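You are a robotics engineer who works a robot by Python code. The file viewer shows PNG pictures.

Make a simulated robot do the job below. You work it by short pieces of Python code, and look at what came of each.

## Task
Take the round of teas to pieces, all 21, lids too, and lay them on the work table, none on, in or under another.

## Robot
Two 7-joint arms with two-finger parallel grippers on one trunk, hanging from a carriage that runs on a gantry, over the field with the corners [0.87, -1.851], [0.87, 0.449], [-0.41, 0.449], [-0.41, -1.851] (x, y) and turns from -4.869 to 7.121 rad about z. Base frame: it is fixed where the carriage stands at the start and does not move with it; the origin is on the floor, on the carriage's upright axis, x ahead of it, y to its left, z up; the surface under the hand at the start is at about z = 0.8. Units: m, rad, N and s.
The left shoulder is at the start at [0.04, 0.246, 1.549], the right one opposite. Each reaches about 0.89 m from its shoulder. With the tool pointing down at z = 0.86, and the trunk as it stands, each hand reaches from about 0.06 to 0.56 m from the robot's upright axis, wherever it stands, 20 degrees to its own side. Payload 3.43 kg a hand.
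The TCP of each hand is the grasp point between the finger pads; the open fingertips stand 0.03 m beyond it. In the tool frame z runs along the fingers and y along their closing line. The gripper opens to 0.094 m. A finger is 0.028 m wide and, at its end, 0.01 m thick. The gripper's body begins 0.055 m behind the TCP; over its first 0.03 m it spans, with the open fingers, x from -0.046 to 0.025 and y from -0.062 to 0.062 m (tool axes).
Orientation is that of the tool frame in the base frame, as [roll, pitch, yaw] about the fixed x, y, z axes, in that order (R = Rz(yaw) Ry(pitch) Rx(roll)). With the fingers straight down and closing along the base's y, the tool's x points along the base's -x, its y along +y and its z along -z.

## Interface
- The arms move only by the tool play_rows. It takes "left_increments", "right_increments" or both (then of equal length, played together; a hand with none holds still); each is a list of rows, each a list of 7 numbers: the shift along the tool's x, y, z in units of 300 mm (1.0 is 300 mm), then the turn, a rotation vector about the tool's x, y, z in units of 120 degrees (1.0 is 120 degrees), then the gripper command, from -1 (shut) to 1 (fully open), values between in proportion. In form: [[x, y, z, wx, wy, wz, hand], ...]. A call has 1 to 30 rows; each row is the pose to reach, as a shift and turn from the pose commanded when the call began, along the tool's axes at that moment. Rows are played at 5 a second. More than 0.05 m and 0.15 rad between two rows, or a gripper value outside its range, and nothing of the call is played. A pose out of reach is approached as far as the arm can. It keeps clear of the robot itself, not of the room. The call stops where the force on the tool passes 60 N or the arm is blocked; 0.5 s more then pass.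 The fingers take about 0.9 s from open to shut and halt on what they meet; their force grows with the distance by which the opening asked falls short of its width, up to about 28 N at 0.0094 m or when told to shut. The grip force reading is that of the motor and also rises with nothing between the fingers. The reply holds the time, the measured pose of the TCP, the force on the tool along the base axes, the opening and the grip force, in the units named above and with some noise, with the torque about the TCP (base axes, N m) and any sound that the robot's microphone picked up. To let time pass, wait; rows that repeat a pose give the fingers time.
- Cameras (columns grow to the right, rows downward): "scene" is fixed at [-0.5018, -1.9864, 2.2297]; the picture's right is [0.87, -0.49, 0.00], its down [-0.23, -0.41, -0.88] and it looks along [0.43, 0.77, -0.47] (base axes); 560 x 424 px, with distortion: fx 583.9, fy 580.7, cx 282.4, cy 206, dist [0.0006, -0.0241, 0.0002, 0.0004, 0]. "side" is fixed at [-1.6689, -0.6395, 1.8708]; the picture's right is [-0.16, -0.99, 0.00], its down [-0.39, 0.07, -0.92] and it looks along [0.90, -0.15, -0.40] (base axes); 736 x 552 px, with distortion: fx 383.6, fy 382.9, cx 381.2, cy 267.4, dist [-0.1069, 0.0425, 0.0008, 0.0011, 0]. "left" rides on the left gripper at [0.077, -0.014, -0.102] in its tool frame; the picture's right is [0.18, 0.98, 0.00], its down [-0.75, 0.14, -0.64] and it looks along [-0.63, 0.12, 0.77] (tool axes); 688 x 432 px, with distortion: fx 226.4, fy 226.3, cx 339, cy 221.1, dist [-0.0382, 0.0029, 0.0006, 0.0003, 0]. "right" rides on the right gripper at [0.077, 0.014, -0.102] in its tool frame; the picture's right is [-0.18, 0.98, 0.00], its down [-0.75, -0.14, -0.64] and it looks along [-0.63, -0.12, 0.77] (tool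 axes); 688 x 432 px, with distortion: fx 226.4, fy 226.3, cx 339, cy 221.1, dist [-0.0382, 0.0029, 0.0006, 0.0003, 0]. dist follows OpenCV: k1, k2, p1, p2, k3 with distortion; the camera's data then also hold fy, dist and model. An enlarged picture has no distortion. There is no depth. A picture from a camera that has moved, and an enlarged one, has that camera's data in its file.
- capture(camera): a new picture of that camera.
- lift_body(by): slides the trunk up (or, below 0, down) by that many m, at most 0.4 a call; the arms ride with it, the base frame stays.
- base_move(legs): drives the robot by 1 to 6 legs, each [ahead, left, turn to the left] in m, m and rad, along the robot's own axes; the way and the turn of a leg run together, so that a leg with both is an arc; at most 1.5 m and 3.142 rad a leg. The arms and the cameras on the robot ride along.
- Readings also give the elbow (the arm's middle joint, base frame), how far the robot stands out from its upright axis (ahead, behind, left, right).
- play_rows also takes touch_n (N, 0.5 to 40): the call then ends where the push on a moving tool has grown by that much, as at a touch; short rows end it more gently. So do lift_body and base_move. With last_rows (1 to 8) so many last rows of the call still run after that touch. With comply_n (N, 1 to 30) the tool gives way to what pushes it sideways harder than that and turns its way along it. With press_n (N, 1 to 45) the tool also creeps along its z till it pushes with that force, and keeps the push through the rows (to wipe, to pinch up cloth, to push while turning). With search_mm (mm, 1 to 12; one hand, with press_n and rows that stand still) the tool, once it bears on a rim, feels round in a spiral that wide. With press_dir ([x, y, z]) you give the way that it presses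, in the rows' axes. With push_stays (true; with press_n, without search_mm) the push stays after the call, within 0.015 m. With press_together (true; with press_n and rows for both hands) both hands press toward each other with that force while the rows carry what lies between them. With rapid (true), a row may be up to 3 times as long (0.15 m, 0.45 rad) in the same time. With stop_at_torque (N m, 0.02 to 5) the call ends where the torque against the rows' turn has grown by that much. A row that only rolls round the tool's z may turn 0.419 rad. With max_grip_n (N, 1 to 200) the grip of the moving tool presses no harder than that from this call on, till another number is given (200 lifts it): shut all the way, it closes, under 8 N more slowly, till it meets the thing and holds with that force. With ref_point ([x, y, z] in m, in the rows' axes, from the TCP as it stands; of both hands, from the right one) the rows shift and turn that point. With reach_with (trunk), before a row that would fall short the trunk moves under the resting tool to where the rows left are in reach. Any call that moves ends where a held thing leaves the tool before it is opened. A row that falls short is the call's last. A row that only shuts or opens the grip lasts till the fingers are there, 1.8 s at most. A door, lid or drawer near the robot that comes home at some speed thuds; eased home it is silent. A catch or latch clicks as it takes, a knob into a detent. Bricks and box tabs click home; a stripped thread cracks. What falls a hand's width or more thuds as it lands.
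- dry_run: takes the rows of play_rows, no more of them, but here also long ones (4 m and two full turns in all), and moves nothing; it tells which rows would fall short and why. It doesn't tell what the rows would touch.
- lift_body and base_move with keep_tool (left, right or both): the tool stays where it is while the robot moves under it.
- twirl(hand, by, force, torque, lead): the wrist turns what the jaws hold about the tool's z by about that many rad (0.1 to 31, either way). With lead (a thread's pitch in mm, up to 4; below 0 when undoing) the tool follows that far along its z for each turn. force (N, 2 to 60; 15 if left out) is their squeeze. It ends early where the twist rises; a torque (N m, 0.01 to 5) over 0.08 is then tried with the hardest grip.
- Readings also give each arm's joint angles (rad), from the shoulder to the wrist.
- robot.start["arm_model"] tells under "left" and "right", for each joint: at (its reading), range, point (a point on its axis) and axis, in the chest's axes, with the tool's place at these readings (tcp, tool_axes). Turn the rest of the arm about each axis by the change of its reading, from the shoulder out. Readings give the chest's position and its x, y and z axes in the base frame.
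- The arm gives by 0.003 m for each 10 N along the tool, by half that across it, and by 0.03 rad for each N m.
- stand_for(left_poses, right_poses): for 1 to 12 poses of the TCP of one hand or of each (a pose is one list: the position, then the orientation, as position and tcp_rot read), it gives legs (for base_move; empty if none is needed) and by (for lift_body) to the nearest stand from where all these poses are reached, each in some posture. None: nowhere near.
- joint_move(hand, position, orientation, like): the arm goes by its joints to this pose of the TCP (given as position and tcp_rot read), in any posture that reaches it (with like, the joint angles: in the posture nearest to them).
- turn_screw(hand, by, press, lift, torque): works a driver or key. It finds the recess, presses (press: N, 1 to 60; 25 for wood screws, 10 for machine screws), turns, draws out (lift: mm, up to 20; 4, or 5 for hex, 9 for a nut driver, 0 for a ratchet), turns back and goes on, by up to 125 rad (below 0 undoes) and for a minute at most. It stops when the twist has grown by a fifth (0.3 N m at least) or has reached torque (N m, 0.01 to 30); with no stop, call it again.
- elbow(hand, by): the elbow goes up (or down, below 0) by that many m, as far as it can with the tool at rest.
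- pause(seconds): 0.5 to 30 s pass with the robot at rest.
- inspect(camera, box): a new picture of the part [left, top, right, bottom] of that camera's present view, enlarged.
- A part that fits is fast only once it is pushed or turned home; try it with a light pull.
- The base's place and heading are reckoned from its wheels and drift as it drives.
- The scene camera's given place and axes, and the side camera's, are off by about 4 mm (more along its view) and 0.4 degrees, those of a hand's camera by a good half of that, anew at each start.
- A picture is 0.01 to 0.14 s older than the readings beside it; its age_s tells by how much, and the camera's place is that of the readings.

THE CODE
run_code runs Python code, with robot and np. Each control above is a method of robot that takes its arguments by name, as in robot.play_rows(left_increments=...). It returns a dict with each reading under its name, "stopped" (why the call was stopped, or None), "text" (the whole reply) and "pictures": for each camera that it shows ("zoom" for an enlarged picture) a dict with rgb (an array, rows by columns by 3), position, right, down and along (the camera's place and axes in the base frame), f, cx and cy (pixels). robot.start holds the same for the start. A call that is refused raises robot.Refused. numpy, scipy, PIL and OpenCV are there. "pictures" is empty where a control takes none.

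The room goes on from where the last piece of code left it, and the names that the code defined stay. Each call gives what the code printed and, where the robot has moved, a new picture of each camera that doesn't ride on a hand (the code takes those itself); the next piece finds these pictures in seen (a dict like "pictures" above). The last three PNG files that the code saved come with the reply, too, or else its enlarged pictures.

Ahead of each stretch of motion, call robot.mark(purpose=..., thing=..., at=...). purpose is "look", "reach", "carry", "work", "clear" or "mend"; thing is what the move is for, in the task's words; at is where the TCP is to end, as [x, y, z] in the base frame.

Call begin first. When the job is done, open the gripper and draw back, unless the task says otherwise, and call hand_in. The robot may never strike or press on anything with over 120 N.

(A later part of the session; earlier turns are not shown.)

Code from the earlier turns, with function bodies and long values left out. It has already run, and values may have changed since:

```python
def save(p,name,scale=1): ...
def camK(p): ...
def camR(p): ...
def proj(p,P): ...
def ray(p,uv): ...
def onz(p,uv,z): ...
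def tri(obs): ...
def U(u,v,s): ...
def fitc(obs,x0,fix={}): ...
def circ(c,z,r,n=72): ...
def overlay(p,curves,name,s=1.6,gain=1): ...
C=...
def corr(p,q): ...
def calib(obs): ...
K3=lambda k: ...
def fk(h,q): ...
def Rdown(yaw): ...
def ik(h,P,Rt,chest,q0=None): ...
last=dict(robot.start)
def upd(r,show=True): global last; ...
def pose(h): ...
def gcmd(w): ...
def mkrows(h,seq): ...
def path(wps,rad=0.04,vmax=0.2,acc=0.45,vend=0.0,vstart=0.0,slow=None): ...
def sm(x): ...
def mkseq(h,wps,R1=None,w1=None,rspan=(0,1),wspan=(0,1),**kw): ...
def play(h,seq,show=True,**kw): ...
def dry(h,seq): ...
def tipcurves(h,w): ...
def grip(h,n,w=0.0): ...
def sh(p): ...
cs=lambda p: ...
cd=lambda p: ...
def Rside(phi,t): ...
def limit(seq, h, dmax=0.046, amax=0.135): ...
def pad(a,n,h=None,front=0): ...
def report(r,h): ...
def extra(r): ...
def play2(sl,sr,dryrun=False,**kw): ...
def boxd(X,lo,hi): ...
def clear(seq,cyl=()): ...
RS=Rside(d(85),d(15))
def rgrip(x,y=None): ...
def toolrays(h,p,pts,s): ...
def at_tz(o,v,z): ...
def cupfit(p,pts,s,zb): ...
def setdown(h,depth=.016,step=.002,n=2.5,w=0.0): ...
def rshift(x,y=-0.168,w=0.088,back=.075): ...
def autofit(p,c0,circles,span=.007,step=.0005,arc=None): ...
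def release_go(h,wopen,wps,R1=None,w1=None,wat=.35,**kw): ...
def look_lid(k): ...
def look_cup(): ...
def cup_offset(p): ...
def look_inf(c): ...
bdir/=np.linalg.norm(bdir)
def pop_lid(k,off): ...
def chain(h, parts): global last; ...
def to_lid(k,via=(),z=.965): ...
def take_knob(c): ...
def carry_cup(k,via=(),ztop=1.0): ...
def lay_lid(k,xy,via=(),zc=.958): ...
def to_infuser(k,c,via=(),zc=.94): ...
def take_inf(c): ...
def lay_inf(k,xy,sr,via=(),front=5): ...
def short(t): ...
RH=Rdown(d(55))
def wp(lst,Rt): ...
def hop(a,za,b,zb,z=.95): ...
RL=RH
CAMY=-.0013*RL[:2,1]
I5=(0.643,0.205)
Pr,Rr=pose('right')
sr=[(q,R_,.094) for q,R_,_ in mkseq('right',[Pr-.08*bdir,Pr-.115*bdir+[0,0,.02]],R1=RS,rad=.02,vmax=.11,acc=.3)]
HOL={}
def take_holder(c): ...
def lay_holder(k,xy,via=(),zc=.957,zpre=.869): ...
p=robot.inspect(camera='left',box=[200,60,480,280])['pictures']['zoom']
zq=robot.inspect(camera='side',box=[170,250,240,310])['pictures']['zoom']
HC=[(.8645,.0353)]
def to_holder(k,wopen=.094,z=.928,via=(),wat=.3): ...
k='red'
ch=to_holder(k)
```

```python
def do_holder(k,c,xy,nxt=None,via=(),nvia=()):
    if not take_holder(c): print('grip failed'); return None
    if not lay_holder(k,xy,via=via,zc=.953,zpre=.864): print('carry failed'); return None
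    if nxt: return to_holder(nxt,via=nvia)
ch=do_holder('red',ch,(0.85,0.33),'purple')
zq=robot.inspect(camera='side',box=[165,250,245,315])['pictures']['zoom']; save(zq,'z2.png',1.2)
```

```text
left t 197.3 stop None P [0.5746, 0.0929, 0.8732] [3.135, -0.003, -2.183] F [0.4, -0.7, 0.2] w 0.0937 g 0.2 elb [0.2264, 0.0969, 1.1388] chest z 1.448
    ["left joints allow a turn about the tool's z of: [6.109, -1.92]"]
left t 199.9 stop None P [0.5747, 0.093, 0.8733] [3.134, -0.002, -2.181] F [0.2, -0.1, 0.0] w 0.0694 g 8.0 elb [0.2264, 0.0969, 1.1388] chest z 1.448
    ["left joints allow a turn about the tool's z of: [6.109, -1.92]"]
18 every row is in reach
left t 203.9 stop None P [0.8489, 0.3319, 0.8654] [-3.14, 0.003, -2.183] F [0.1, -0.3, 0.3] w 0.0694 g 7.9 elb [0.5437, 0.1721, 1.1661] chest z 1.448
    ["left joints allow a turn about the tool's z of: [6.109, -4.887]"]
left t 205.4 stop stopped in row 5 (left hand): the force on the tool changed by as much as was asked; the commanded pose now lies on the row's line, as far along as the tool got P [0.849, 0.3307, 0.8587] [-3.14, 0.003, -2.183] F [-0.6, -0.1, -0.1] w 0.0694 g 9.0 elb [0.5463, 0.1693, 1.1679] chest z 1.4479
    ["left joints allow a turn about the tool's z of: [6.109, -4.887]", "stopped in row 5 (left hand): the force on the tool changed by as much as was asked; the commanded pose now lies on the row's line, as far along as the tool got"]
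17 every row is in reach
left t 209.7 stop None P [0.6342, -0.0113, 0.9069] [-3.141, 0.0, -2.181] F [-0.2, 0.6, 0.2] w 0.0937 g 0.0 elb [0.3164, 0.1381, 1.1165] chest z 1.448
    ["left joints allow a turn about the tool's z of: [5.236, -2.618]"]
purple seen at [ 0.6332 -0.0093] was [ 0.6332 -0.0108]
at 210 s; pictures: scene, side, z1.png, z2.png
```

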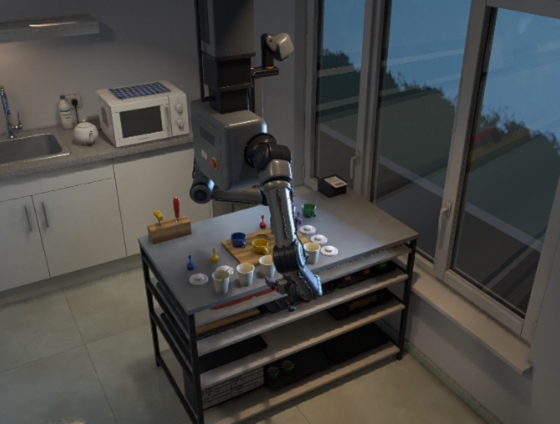

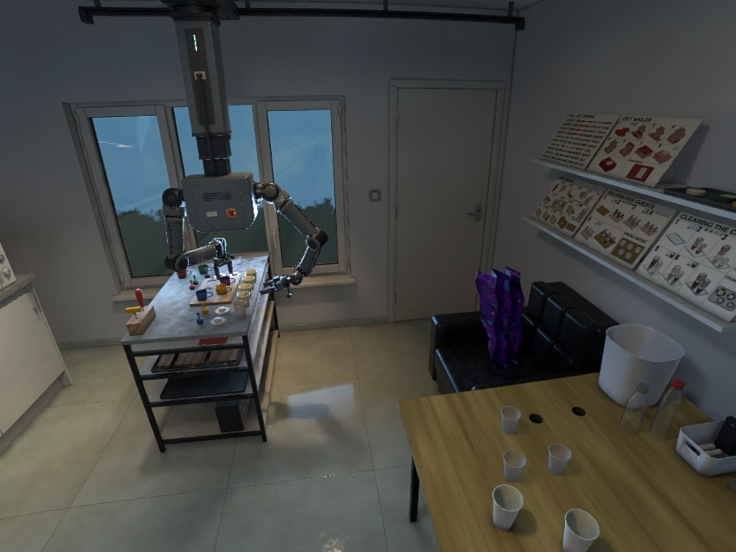

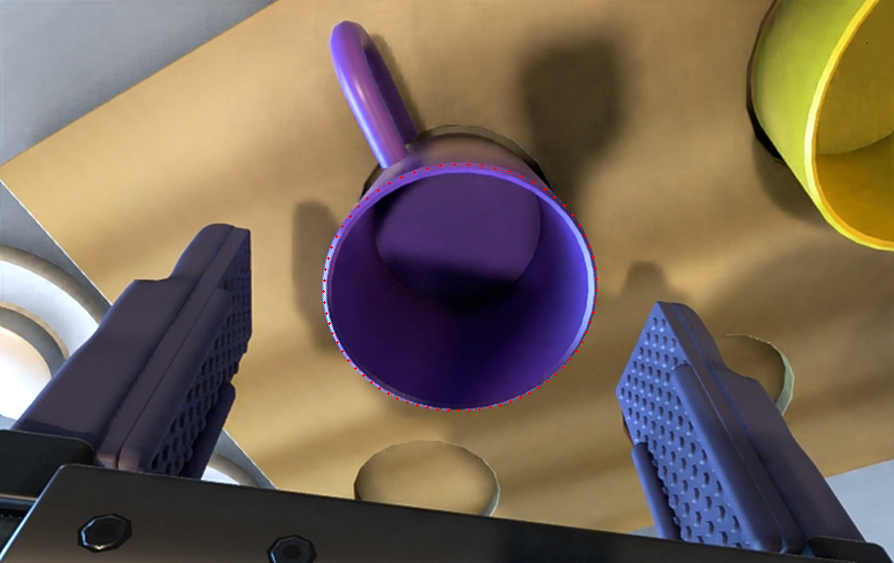

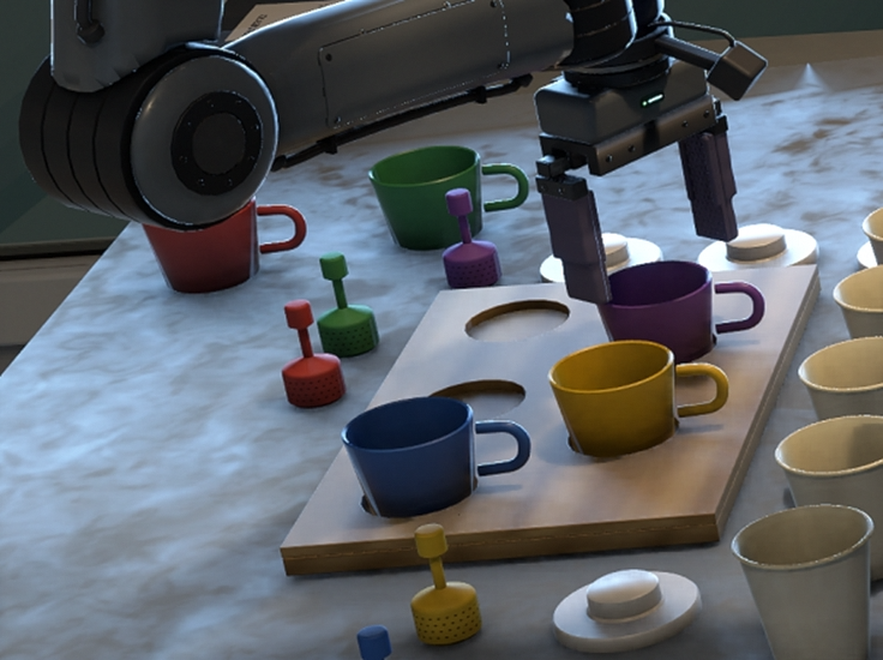

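```python
ch=do_holder('purple',ch,(0.75,0.33),'blue')
zq=robot.inspect(camera='side',box=[160,250,245,320])['pictures']['zoom']; save(zq,'z2.png',1.2)
```

```text
left t 210.9 stop None P [0.6364, -0.0105, 0.8718] [-3.141, 0.0, -2.181] F [0.5, 0.4, 0.1] w 0.0937 g 0.1 elb [0.3077, 0.1179, 1.1127] chest z 1.448
    ["left joints allow a turn about the tool's z of: [6.283, -2.443]"]
left t 213.4 stop None P [0.6362, -0.0105, 0.8717] [-3.141, 0.0, -2.181] F [-1.5, 0.1, -0.8] w 0.07 g 7.7 elb [0.3077, 0.1179, 1.1127] chest z 1.448
    ["left joints allow a turn about the tool's z of: [6.283, -2.443]"]
18 every row is in reach
left t 217.4 stop None P [0.748, 0.3315, 0.863] [-3.14, 0.002, -2.183] F [-0.6, 0.8, 0.4] w 0.0697 g 7.9 elb [0.4554, 0.1352, 1.1192] chest z 1.448
    ["left joints allow a turn about the tool's z of: [5.411, -5.061]"]
left t 219.0 stop stopped in row 5 (left hand): the force on the tool changed by as much as was asked; the commanded pose now lies on the row's line, as far along as the tool got P [0.7475, 0.3304, 0.8584] [-3.14, 0.002, -2.183] F [-0.2, -0.2, 0.2] w 0.0701 g 8.1 elb [0.4554, 0.1355, 1.1213] chest z 1.4479
    ["left joints allow a turn about the tool's z of: [5.411, -5.061]", "stopped in row 5 (left hand): the force on the tool changed by as much as was asked; the commanded pose now lies on the row's line, as far along as the tool got"]
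17 every row is in reach
left t 223.2 stop None P [0.456, 0.092, 0.9064] [-3.141, -0.005, -2.182] F [0.4, -0.1, -0.1] w 0.094 g 0.0 elb [0.1216, 0.0565, 1.2167] chest z 1.448
    ["left joints allow a turn about the tool's z of: [6.109, -0.349]"]
blue seen at [0.4522 0.0908] was [0.4537 0.0928]
at 223 s; pictures: scene, side, z1.png, z2.png
```

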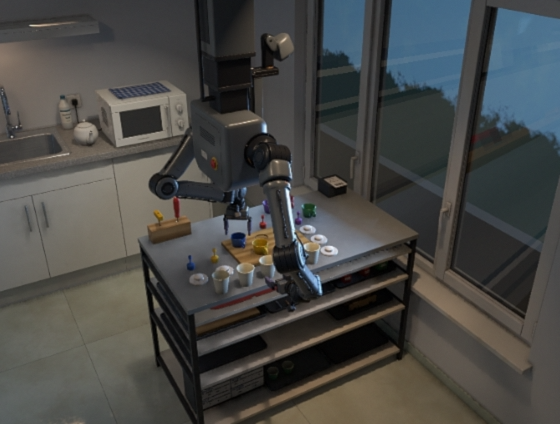

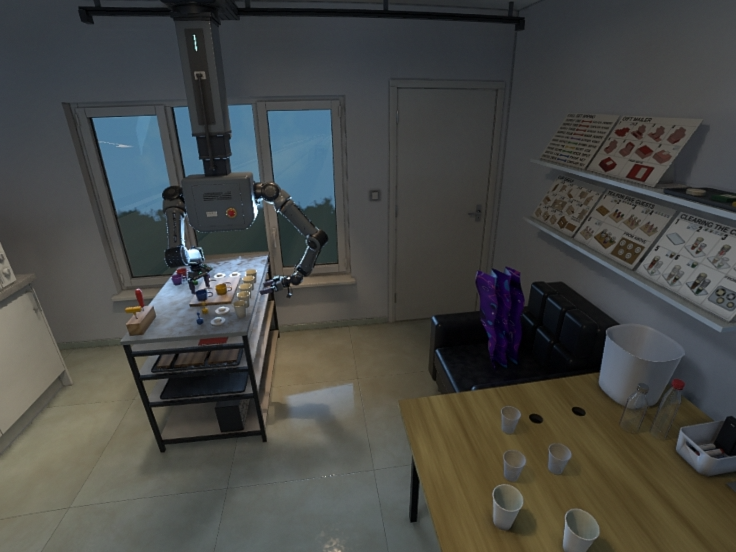

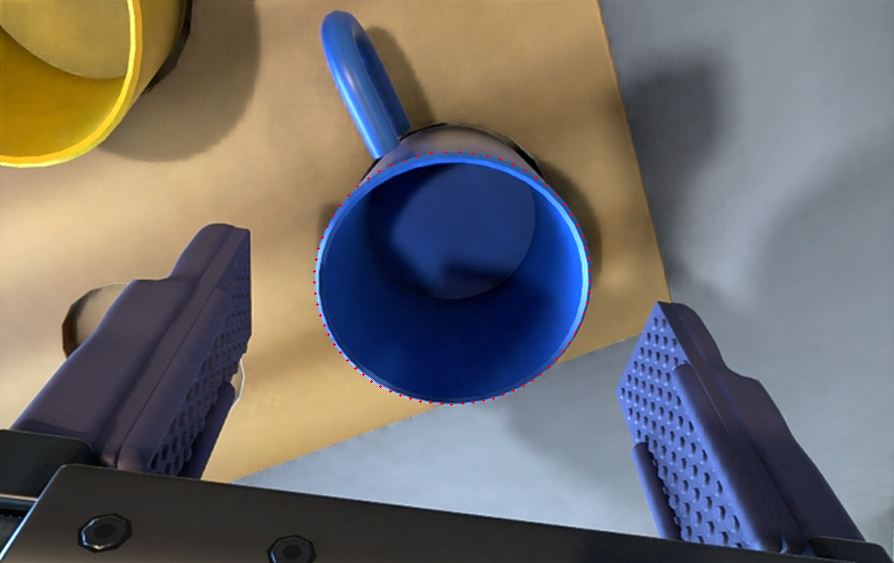

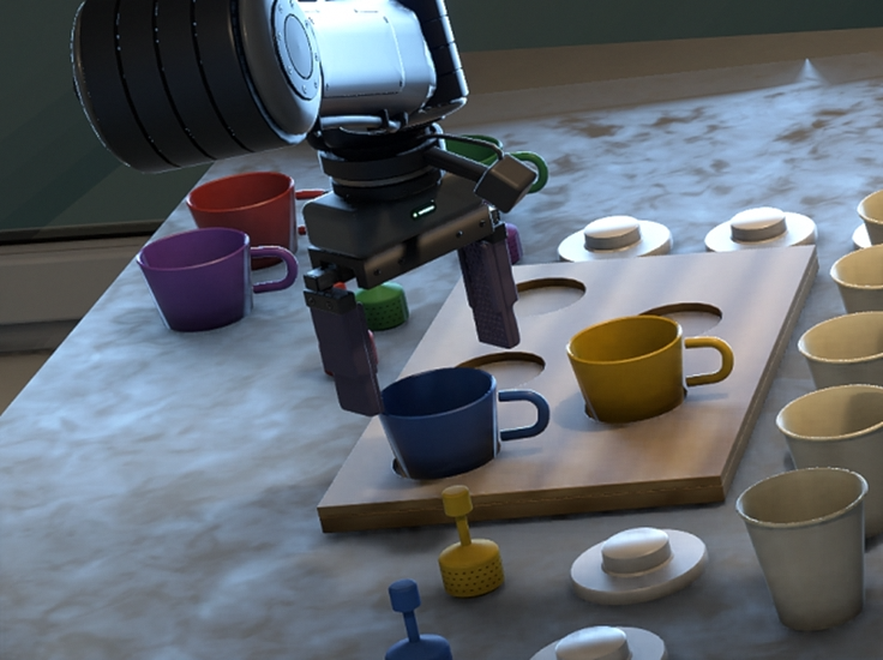

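```python
print(last['left_joint angles'])
b=ch; B=(0.65,0.33)
for name,wps in [('direct',[(*b,.953),(*B,.953),(*B,.864)]),('bow',[(*b,.915),(.57,.11,.945),(*B,.953),(*B,.864)]),('bow2',[(*b,.905),(.56,.095,.93),(.63,.13,.953),(*B,.953),(*B,.864)])]:
    s=chain('left',[([(*b,.872)],RL,dict(vmax=.2)),(wps,RL,dict(rad=.035,vmax=.19,acc=.3))])
    print(name,len(s),short(dry('left',s[:30])))
```

```text
[-0.911, -0.117, -0.075, 2.232, 0.482, -1.295, 0.447]
direct 21 ok
bow 21 ok
bow2 21 ok
at 223 s; pictures: scene, side
```

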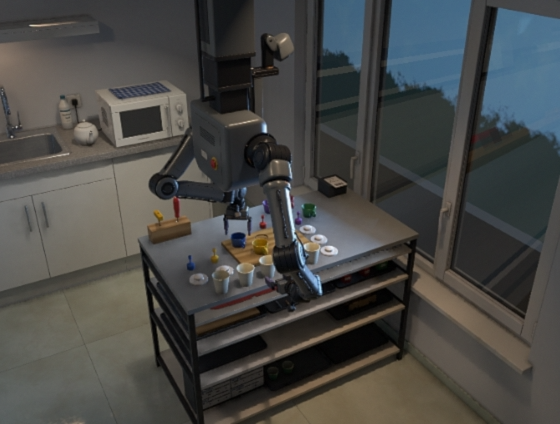

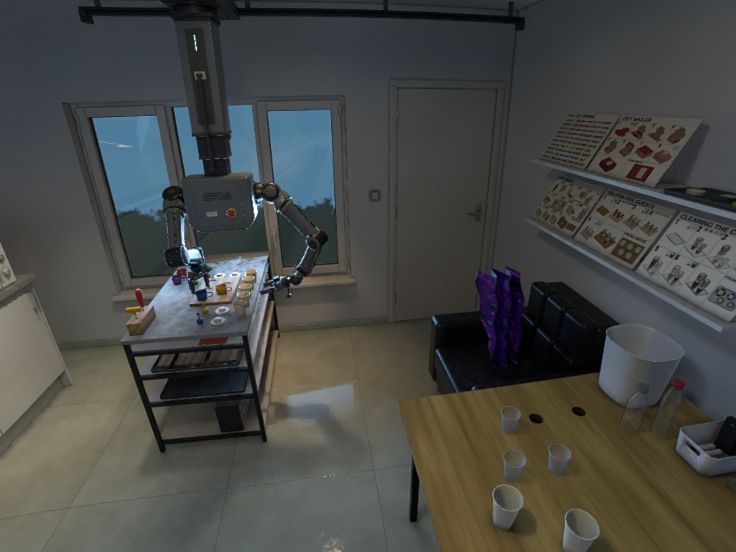

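```python
ch=do_holder('blue',ch,B,'yellow')
zq=robot.inspect(camera='side',box=[160,250,245,320])['pictures']['zoom']; save(zq,'z2.png',1.2)
if ch is not None:
  for Y in [(0.552,0.33)]:
    for name,wps in [('direct',[(*ch,.953),(*Y,.953),(*Y,.864)]),('bow',[(*ch,.93),(.575,.15,.945),(*Y,.945),(*Y,.864)])]:
        s=chain('left',[([(*ch,.872)],RL,dict(vmax=.2)),(wps,RL,dict(rad=.035,vmax=.19,acc=.3)),([(*Y,.98)],RL,dict(vmax=.2,acc=1))])
        print(name,len(s),short(dry('left',s[:30])))
```

```text
left t 224.5 stop None P [0.4522, 0.0891, 0.8724] [-3.141, 0.004, -2.182] F [0.2, 0.4, -0.6] w 0.094 g 0.1 elb [0.1308, 0.0382, 1.2126] chest z 1.4484
    ["left joints allow a turn about the tool's z of: [5.934, 0.0]"]
left t 226.9 stop None P [0.4524, 0.0891, 0.8725] [-3.141, 0.004, -2.182] F [0.2, 0.2, 1.0] w 0.0702 g 8.4 elb [0.128, 0.0398, 1.2099] chest z 1.4484
    ["left joints allow a turn about the tool's z of: [5.934, 0.0]"]
17 every row is in reach
left t 230.8 stop None P [0.6487, 0.3311, 0.8623] [3.135, 0.0, -2.18] F [-0.1, -0.8, -0.6] w 0.0698 g 8.4 elb [0.3812, 0.1005, 1.1054] chest z 1.4484
    ["left joints allow a turn about the tool's z of: [5.411, -5.236]"]
left t 232.2 stop stopped in row 5 (left hand): the force on the tool changed by as much as was asked; the commanded pose now lies on the row's line, as far along as the tool got P [0.6505, 0.3323, 0.8583] [3.135, 0.0, -2.18] F [-0.5, -0.1, 0.0] w 0.0699 g 8.6 elb [0.3833, 0.1, 1.1081] chest z 1.4483
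    ["left joints allow a turn about the tool's z of: [5.411, -5.236]", "stopped in row 5 (left hand): the force on the tool changed by as much as was asked; the commanded pose now lies on the row's line, as far along as the tool got"]
16 every row is in reach
left t 236.3 stop None P [0.5119, -0.0104, 0.9078] [-3.137, -0.001, -2.181] F [-1.2, 0.1, -0.4] w 0.0937 g 0.1 elb [0.2439, 0.2127, 1.157] chest z 1.4484
    ["left joints allow a turn about the tool's z of: [5.585, -2.443]"]
yellow seen at [ 0.5137 -0.0113] was [ 0.5127 -0.0088]
direct 27 row 26, 27 (row 26: the arm would meet the robot's body; 
bow 26 row 25, 26 (row 25: the arm would meet the robot's body;
at 236 s; pictures: scene, side, z1.png, z2.png
```

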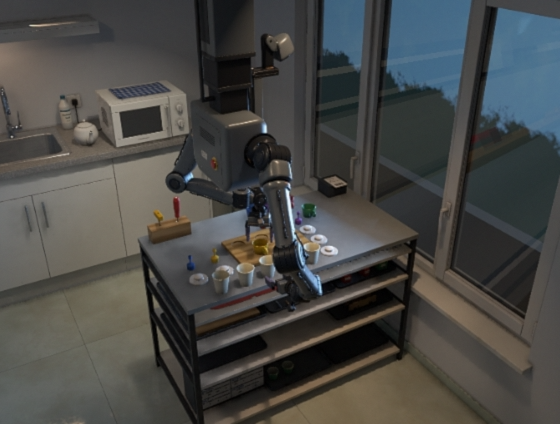

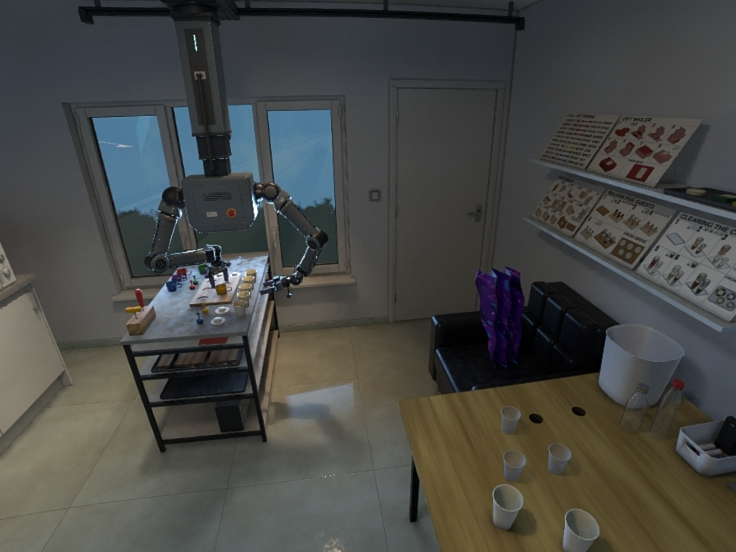

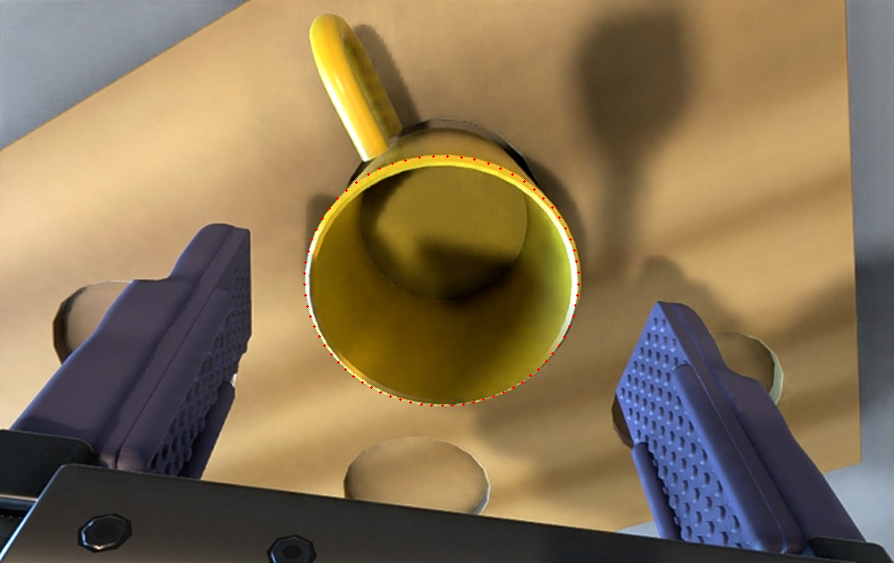

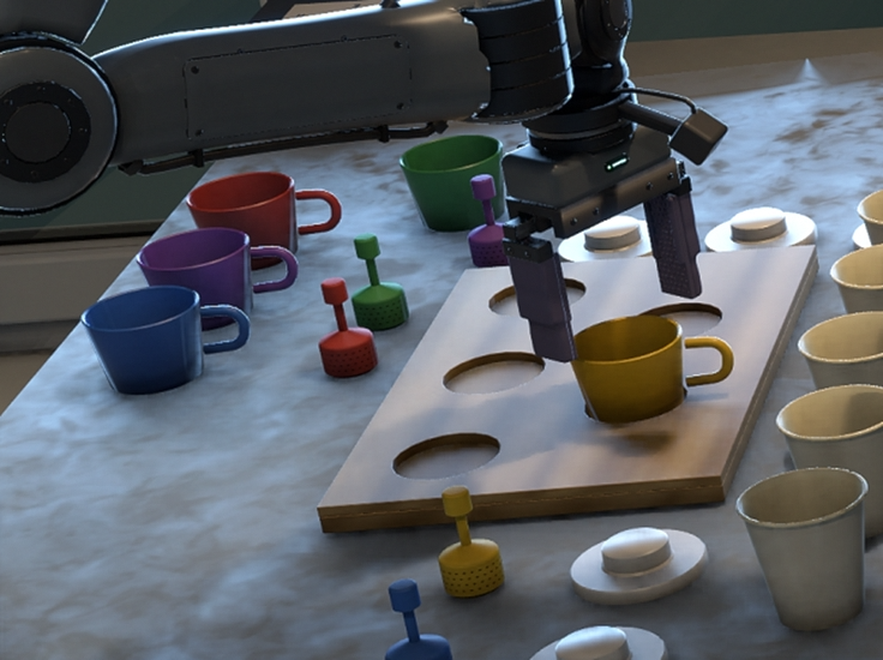

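```python
Y=(0.552,0.33)
ok=take_holder(ch) and lay_holder('yellow',Y,zc=.93,zpre=.864)
print(ok)
if ok:
    P,R=pose('left')
    for end in [(0.60,0.35,0.99),(0.62,0.33,0.975),(0.58,0.34,0.955),(P[0],P[1],0.935)]:
        sl=release_go('left',.094,[(P[0],P[1],.92),end],R1=RL,rad=.025,vmax=.15,acc=.3)
        t=dry('left',sl); print(end,short(t))
        if 'every row' in t:
            robot.mark(purpose='clear',thing='yellow cup holder',at=[float(v) for v in end]); play('left',sl); break
zq=robot.inspect(camera='side',box=[135,245,285,345])['pictures']['zoom']; save(zq,'z1.png',1.5)
zq2=robot.inspect(camera='scene',box=[170,185,360,305])['pictures']['zoom']; save(zq2,'z2.png',2)
save(robot.capture(camera='left')['pictures']['left'],'z3.png',1.5)
```

```text
left t 237.9 stop None P [0.5154, -0.0121, 0.8714] [-3.137, -0.001, -2.181] F [0.0, -0.3, 0.0] w 0.0937 g 0.1 elb [0.2257, 0.1725, 1.1471] chest z 1.4484
    ["left joints allow a turn about the tool's z of: [6.283, -1.92]"]
left t 240.3 stop None P [0.5154, -0.0121, 0.8715] [-3.139, -0.001, -2.181] F [0.8, 0.3, 0.0] w 0.0702 g 7.9 elb [0.2284, 0.1734, 1.1454] chest z 1.4484
    ["left joints allow a turn about the tool's z of: [6.283, -1.92]"]
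16 every row is in reach
left t 243.9 stop None P [0.5513, 0.3311, 0.8649] [3.137, -0.001, -2.179] F [-0.1, 0.5, -0.4] w 0.0701 g 8.5 elb [0.3363, 0.0495, 1.11] chest z 1.4484
    ["left joints allow a turn about the tool's z of: [5.411, -2.443]"]
left t 245.4 stop stopped in row 5 (left hand): the force on the tool changed by as much as was asked; the commanded pose now lies on the row's line, as far along as the tool got P [0.5508, 0.3303, 0.857] [3.139, -0.001, -2.179] F [0.0, -0.6, 0.2] w 0.0701 g 8.2 elb [0.3415, 0.0502, 1.1118] chest z 1.4483
    ["left joints allow a turn about the tool's z of: [5.411, -2.269]", "stopped in row 5 (left hand): the force on the tool changed by as much as was asked; the commanded pose now lies on the row's line, as far along as the tool got"]
True
(0.6, 0.35, 0.99) ok
left t 249.0 stop None P [0.6012, 0.3502, 0.9894] [3.139, 0.001, -2.179] F [0.7, 0.8, -0.7] w 0.0942 g 0.0 elb [0.3925, 0.0672, 1.1077] chest z 1.4485
    ["left joints allow a turn about the tool's z of: [0.0, -3.491]"]
at 249 s; pictures: scene, side, z1.png, z2.png, z3.png
```

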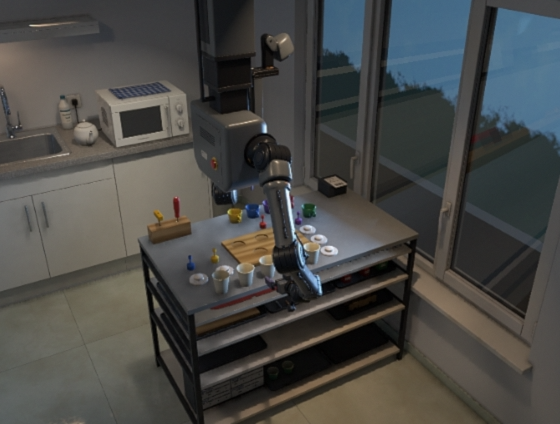

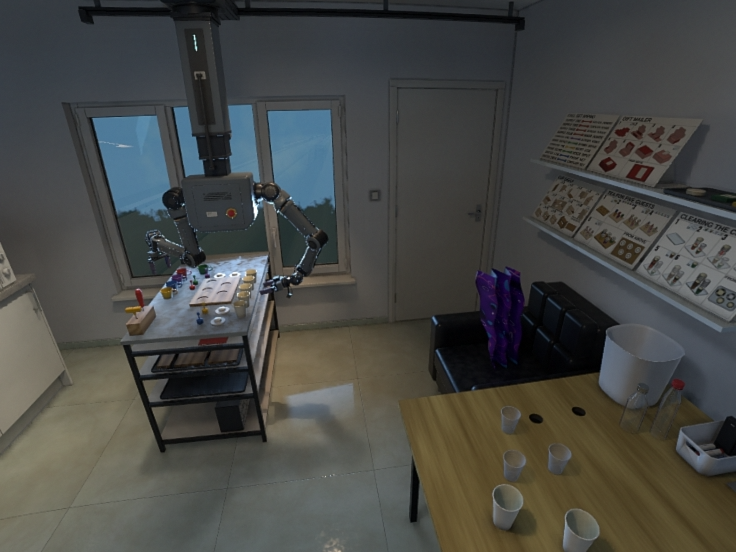

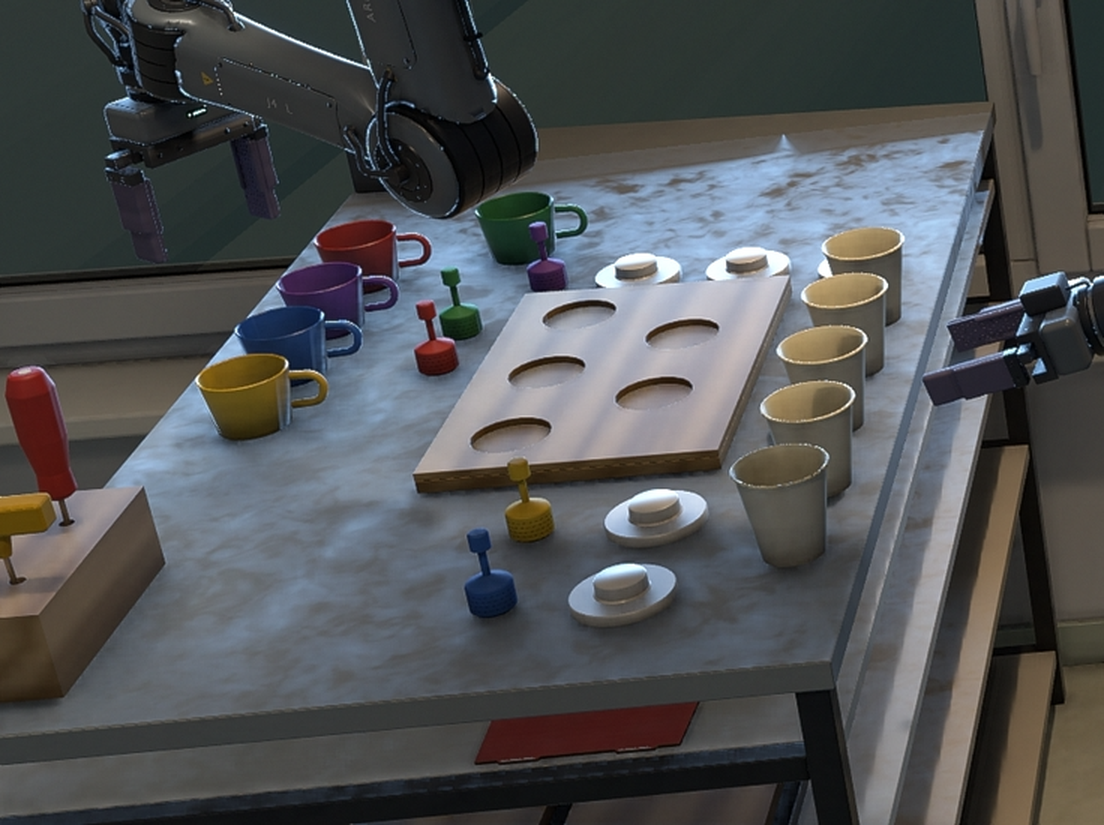

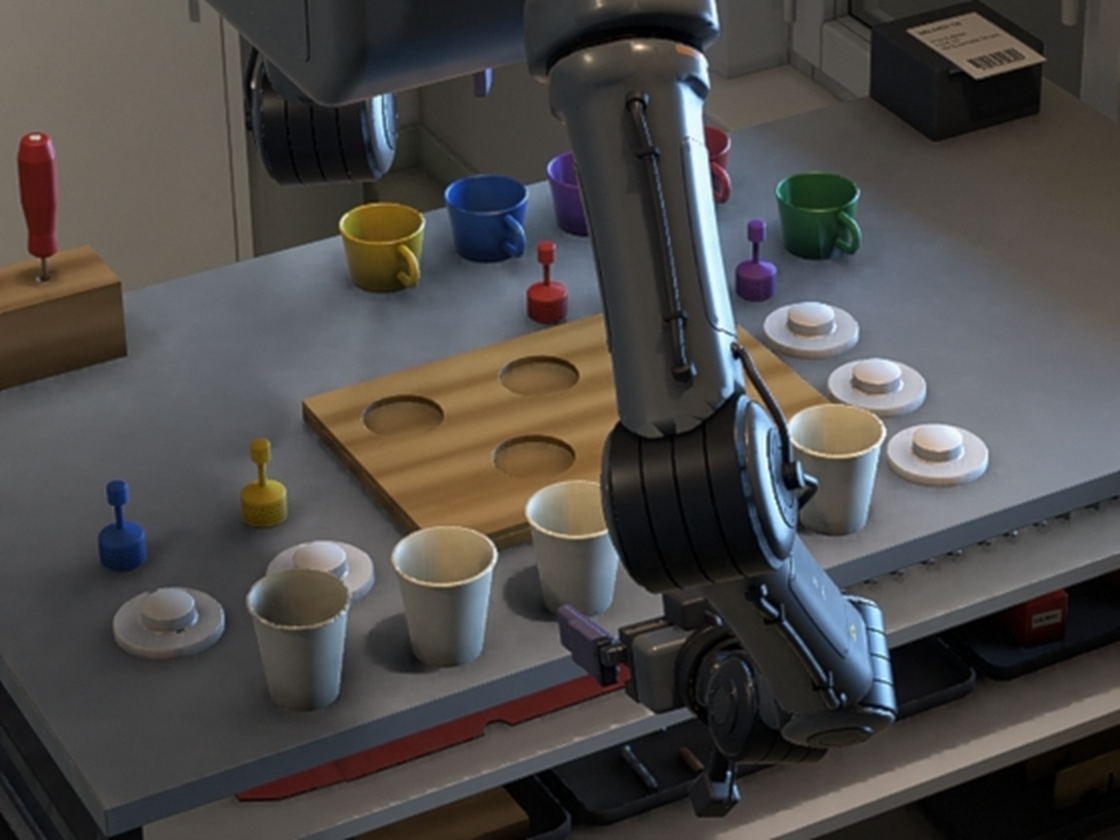

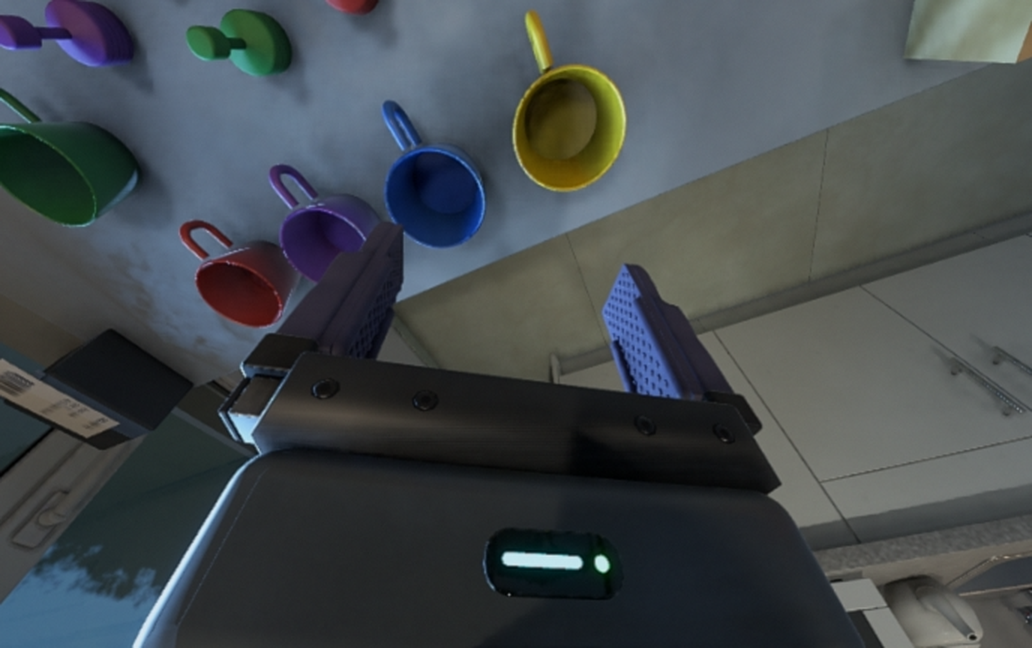

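```python
zq=robot.inspect(camera='side',box=[186,290,240,312])['pictures']['zoom']; overlay(zq,[],'z1.png',1.4,gain=1.4)
zq=robot.inspect(camera='side',box=[225,265,268,322])['pictures']['zoom']; overlay(zq,[],'z2.png',1.4,gain=1.3)
p=robot.capture(camera='right')['pictures']['right']; q=dict(p); q['rgb']=np.asarray(p['rgb'])[::-1,::-1]; overlay(q,[],'z3.png',1.6,gain=1.5)
print(last['left_gripper_width'],last['right_gripper_width'])
```

```text
0.0942 0.0935
at 249 s; pictures: z1.png, z2.png, z3.png
```

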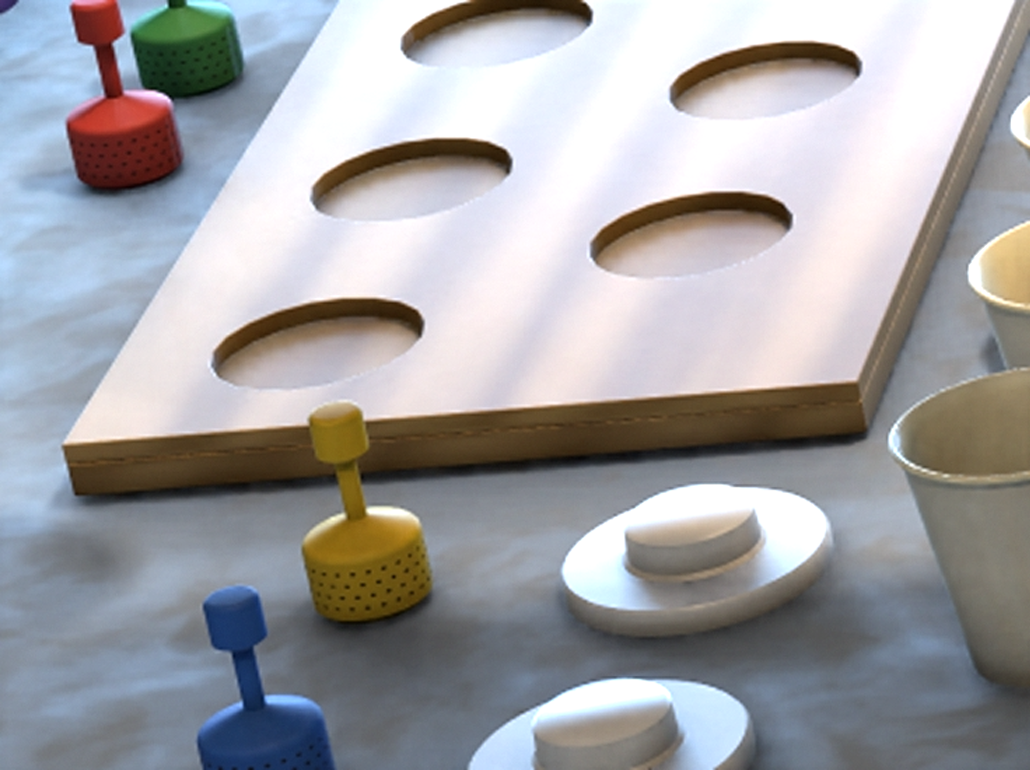

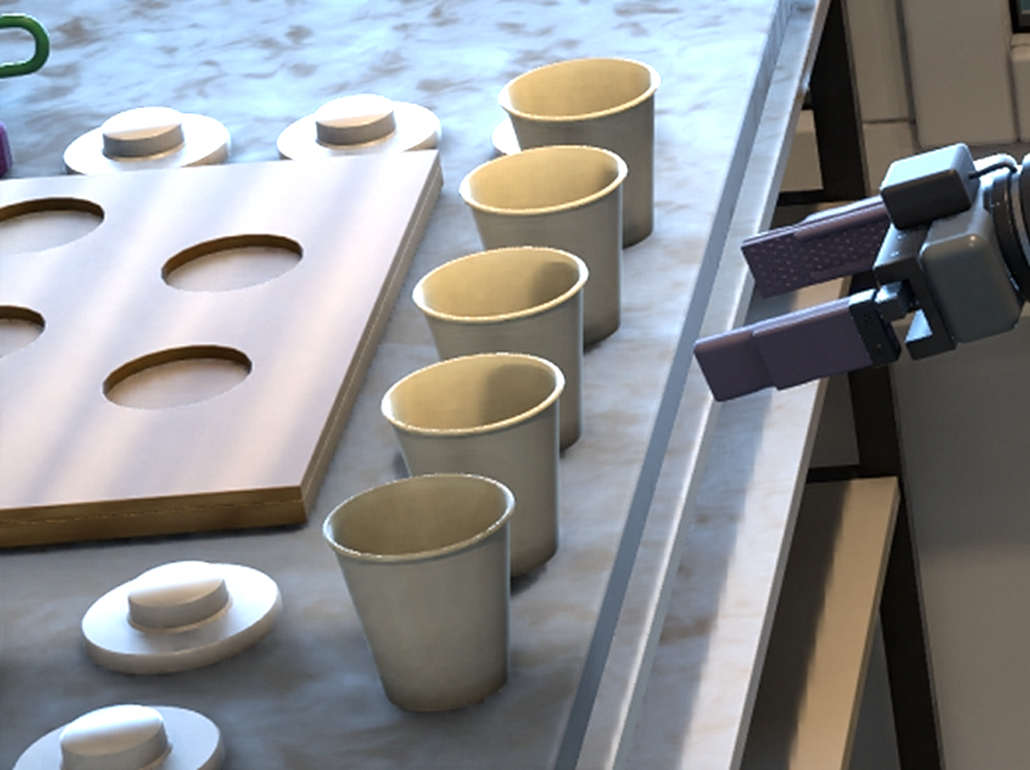

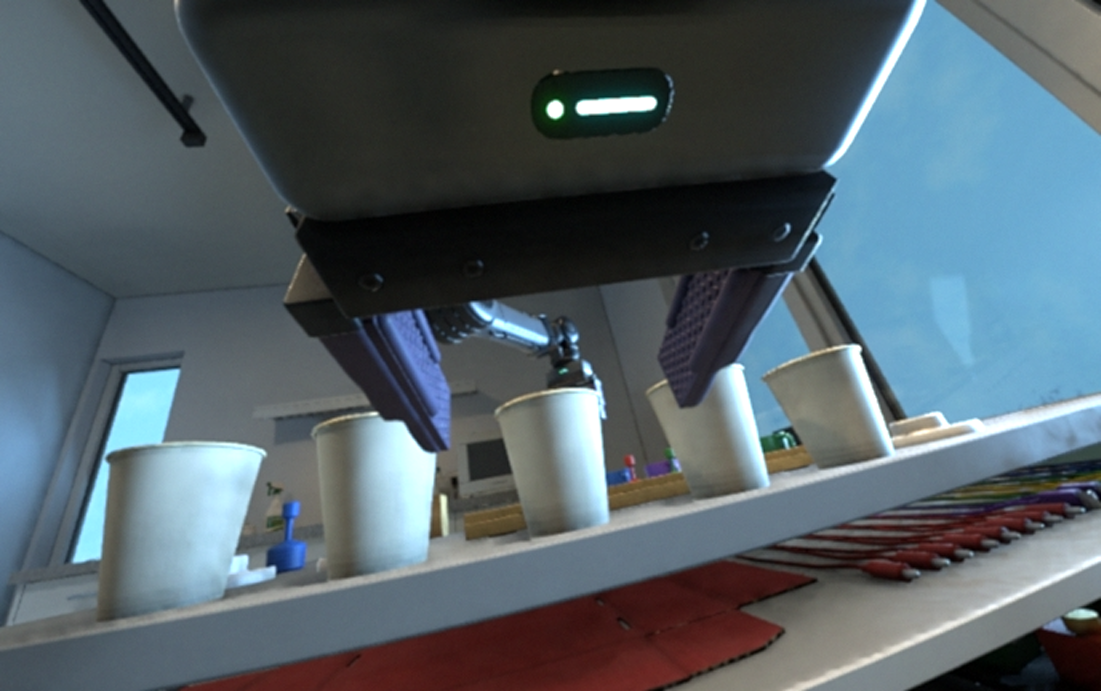

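Request:
hand_in()

```text
Handed in.
```

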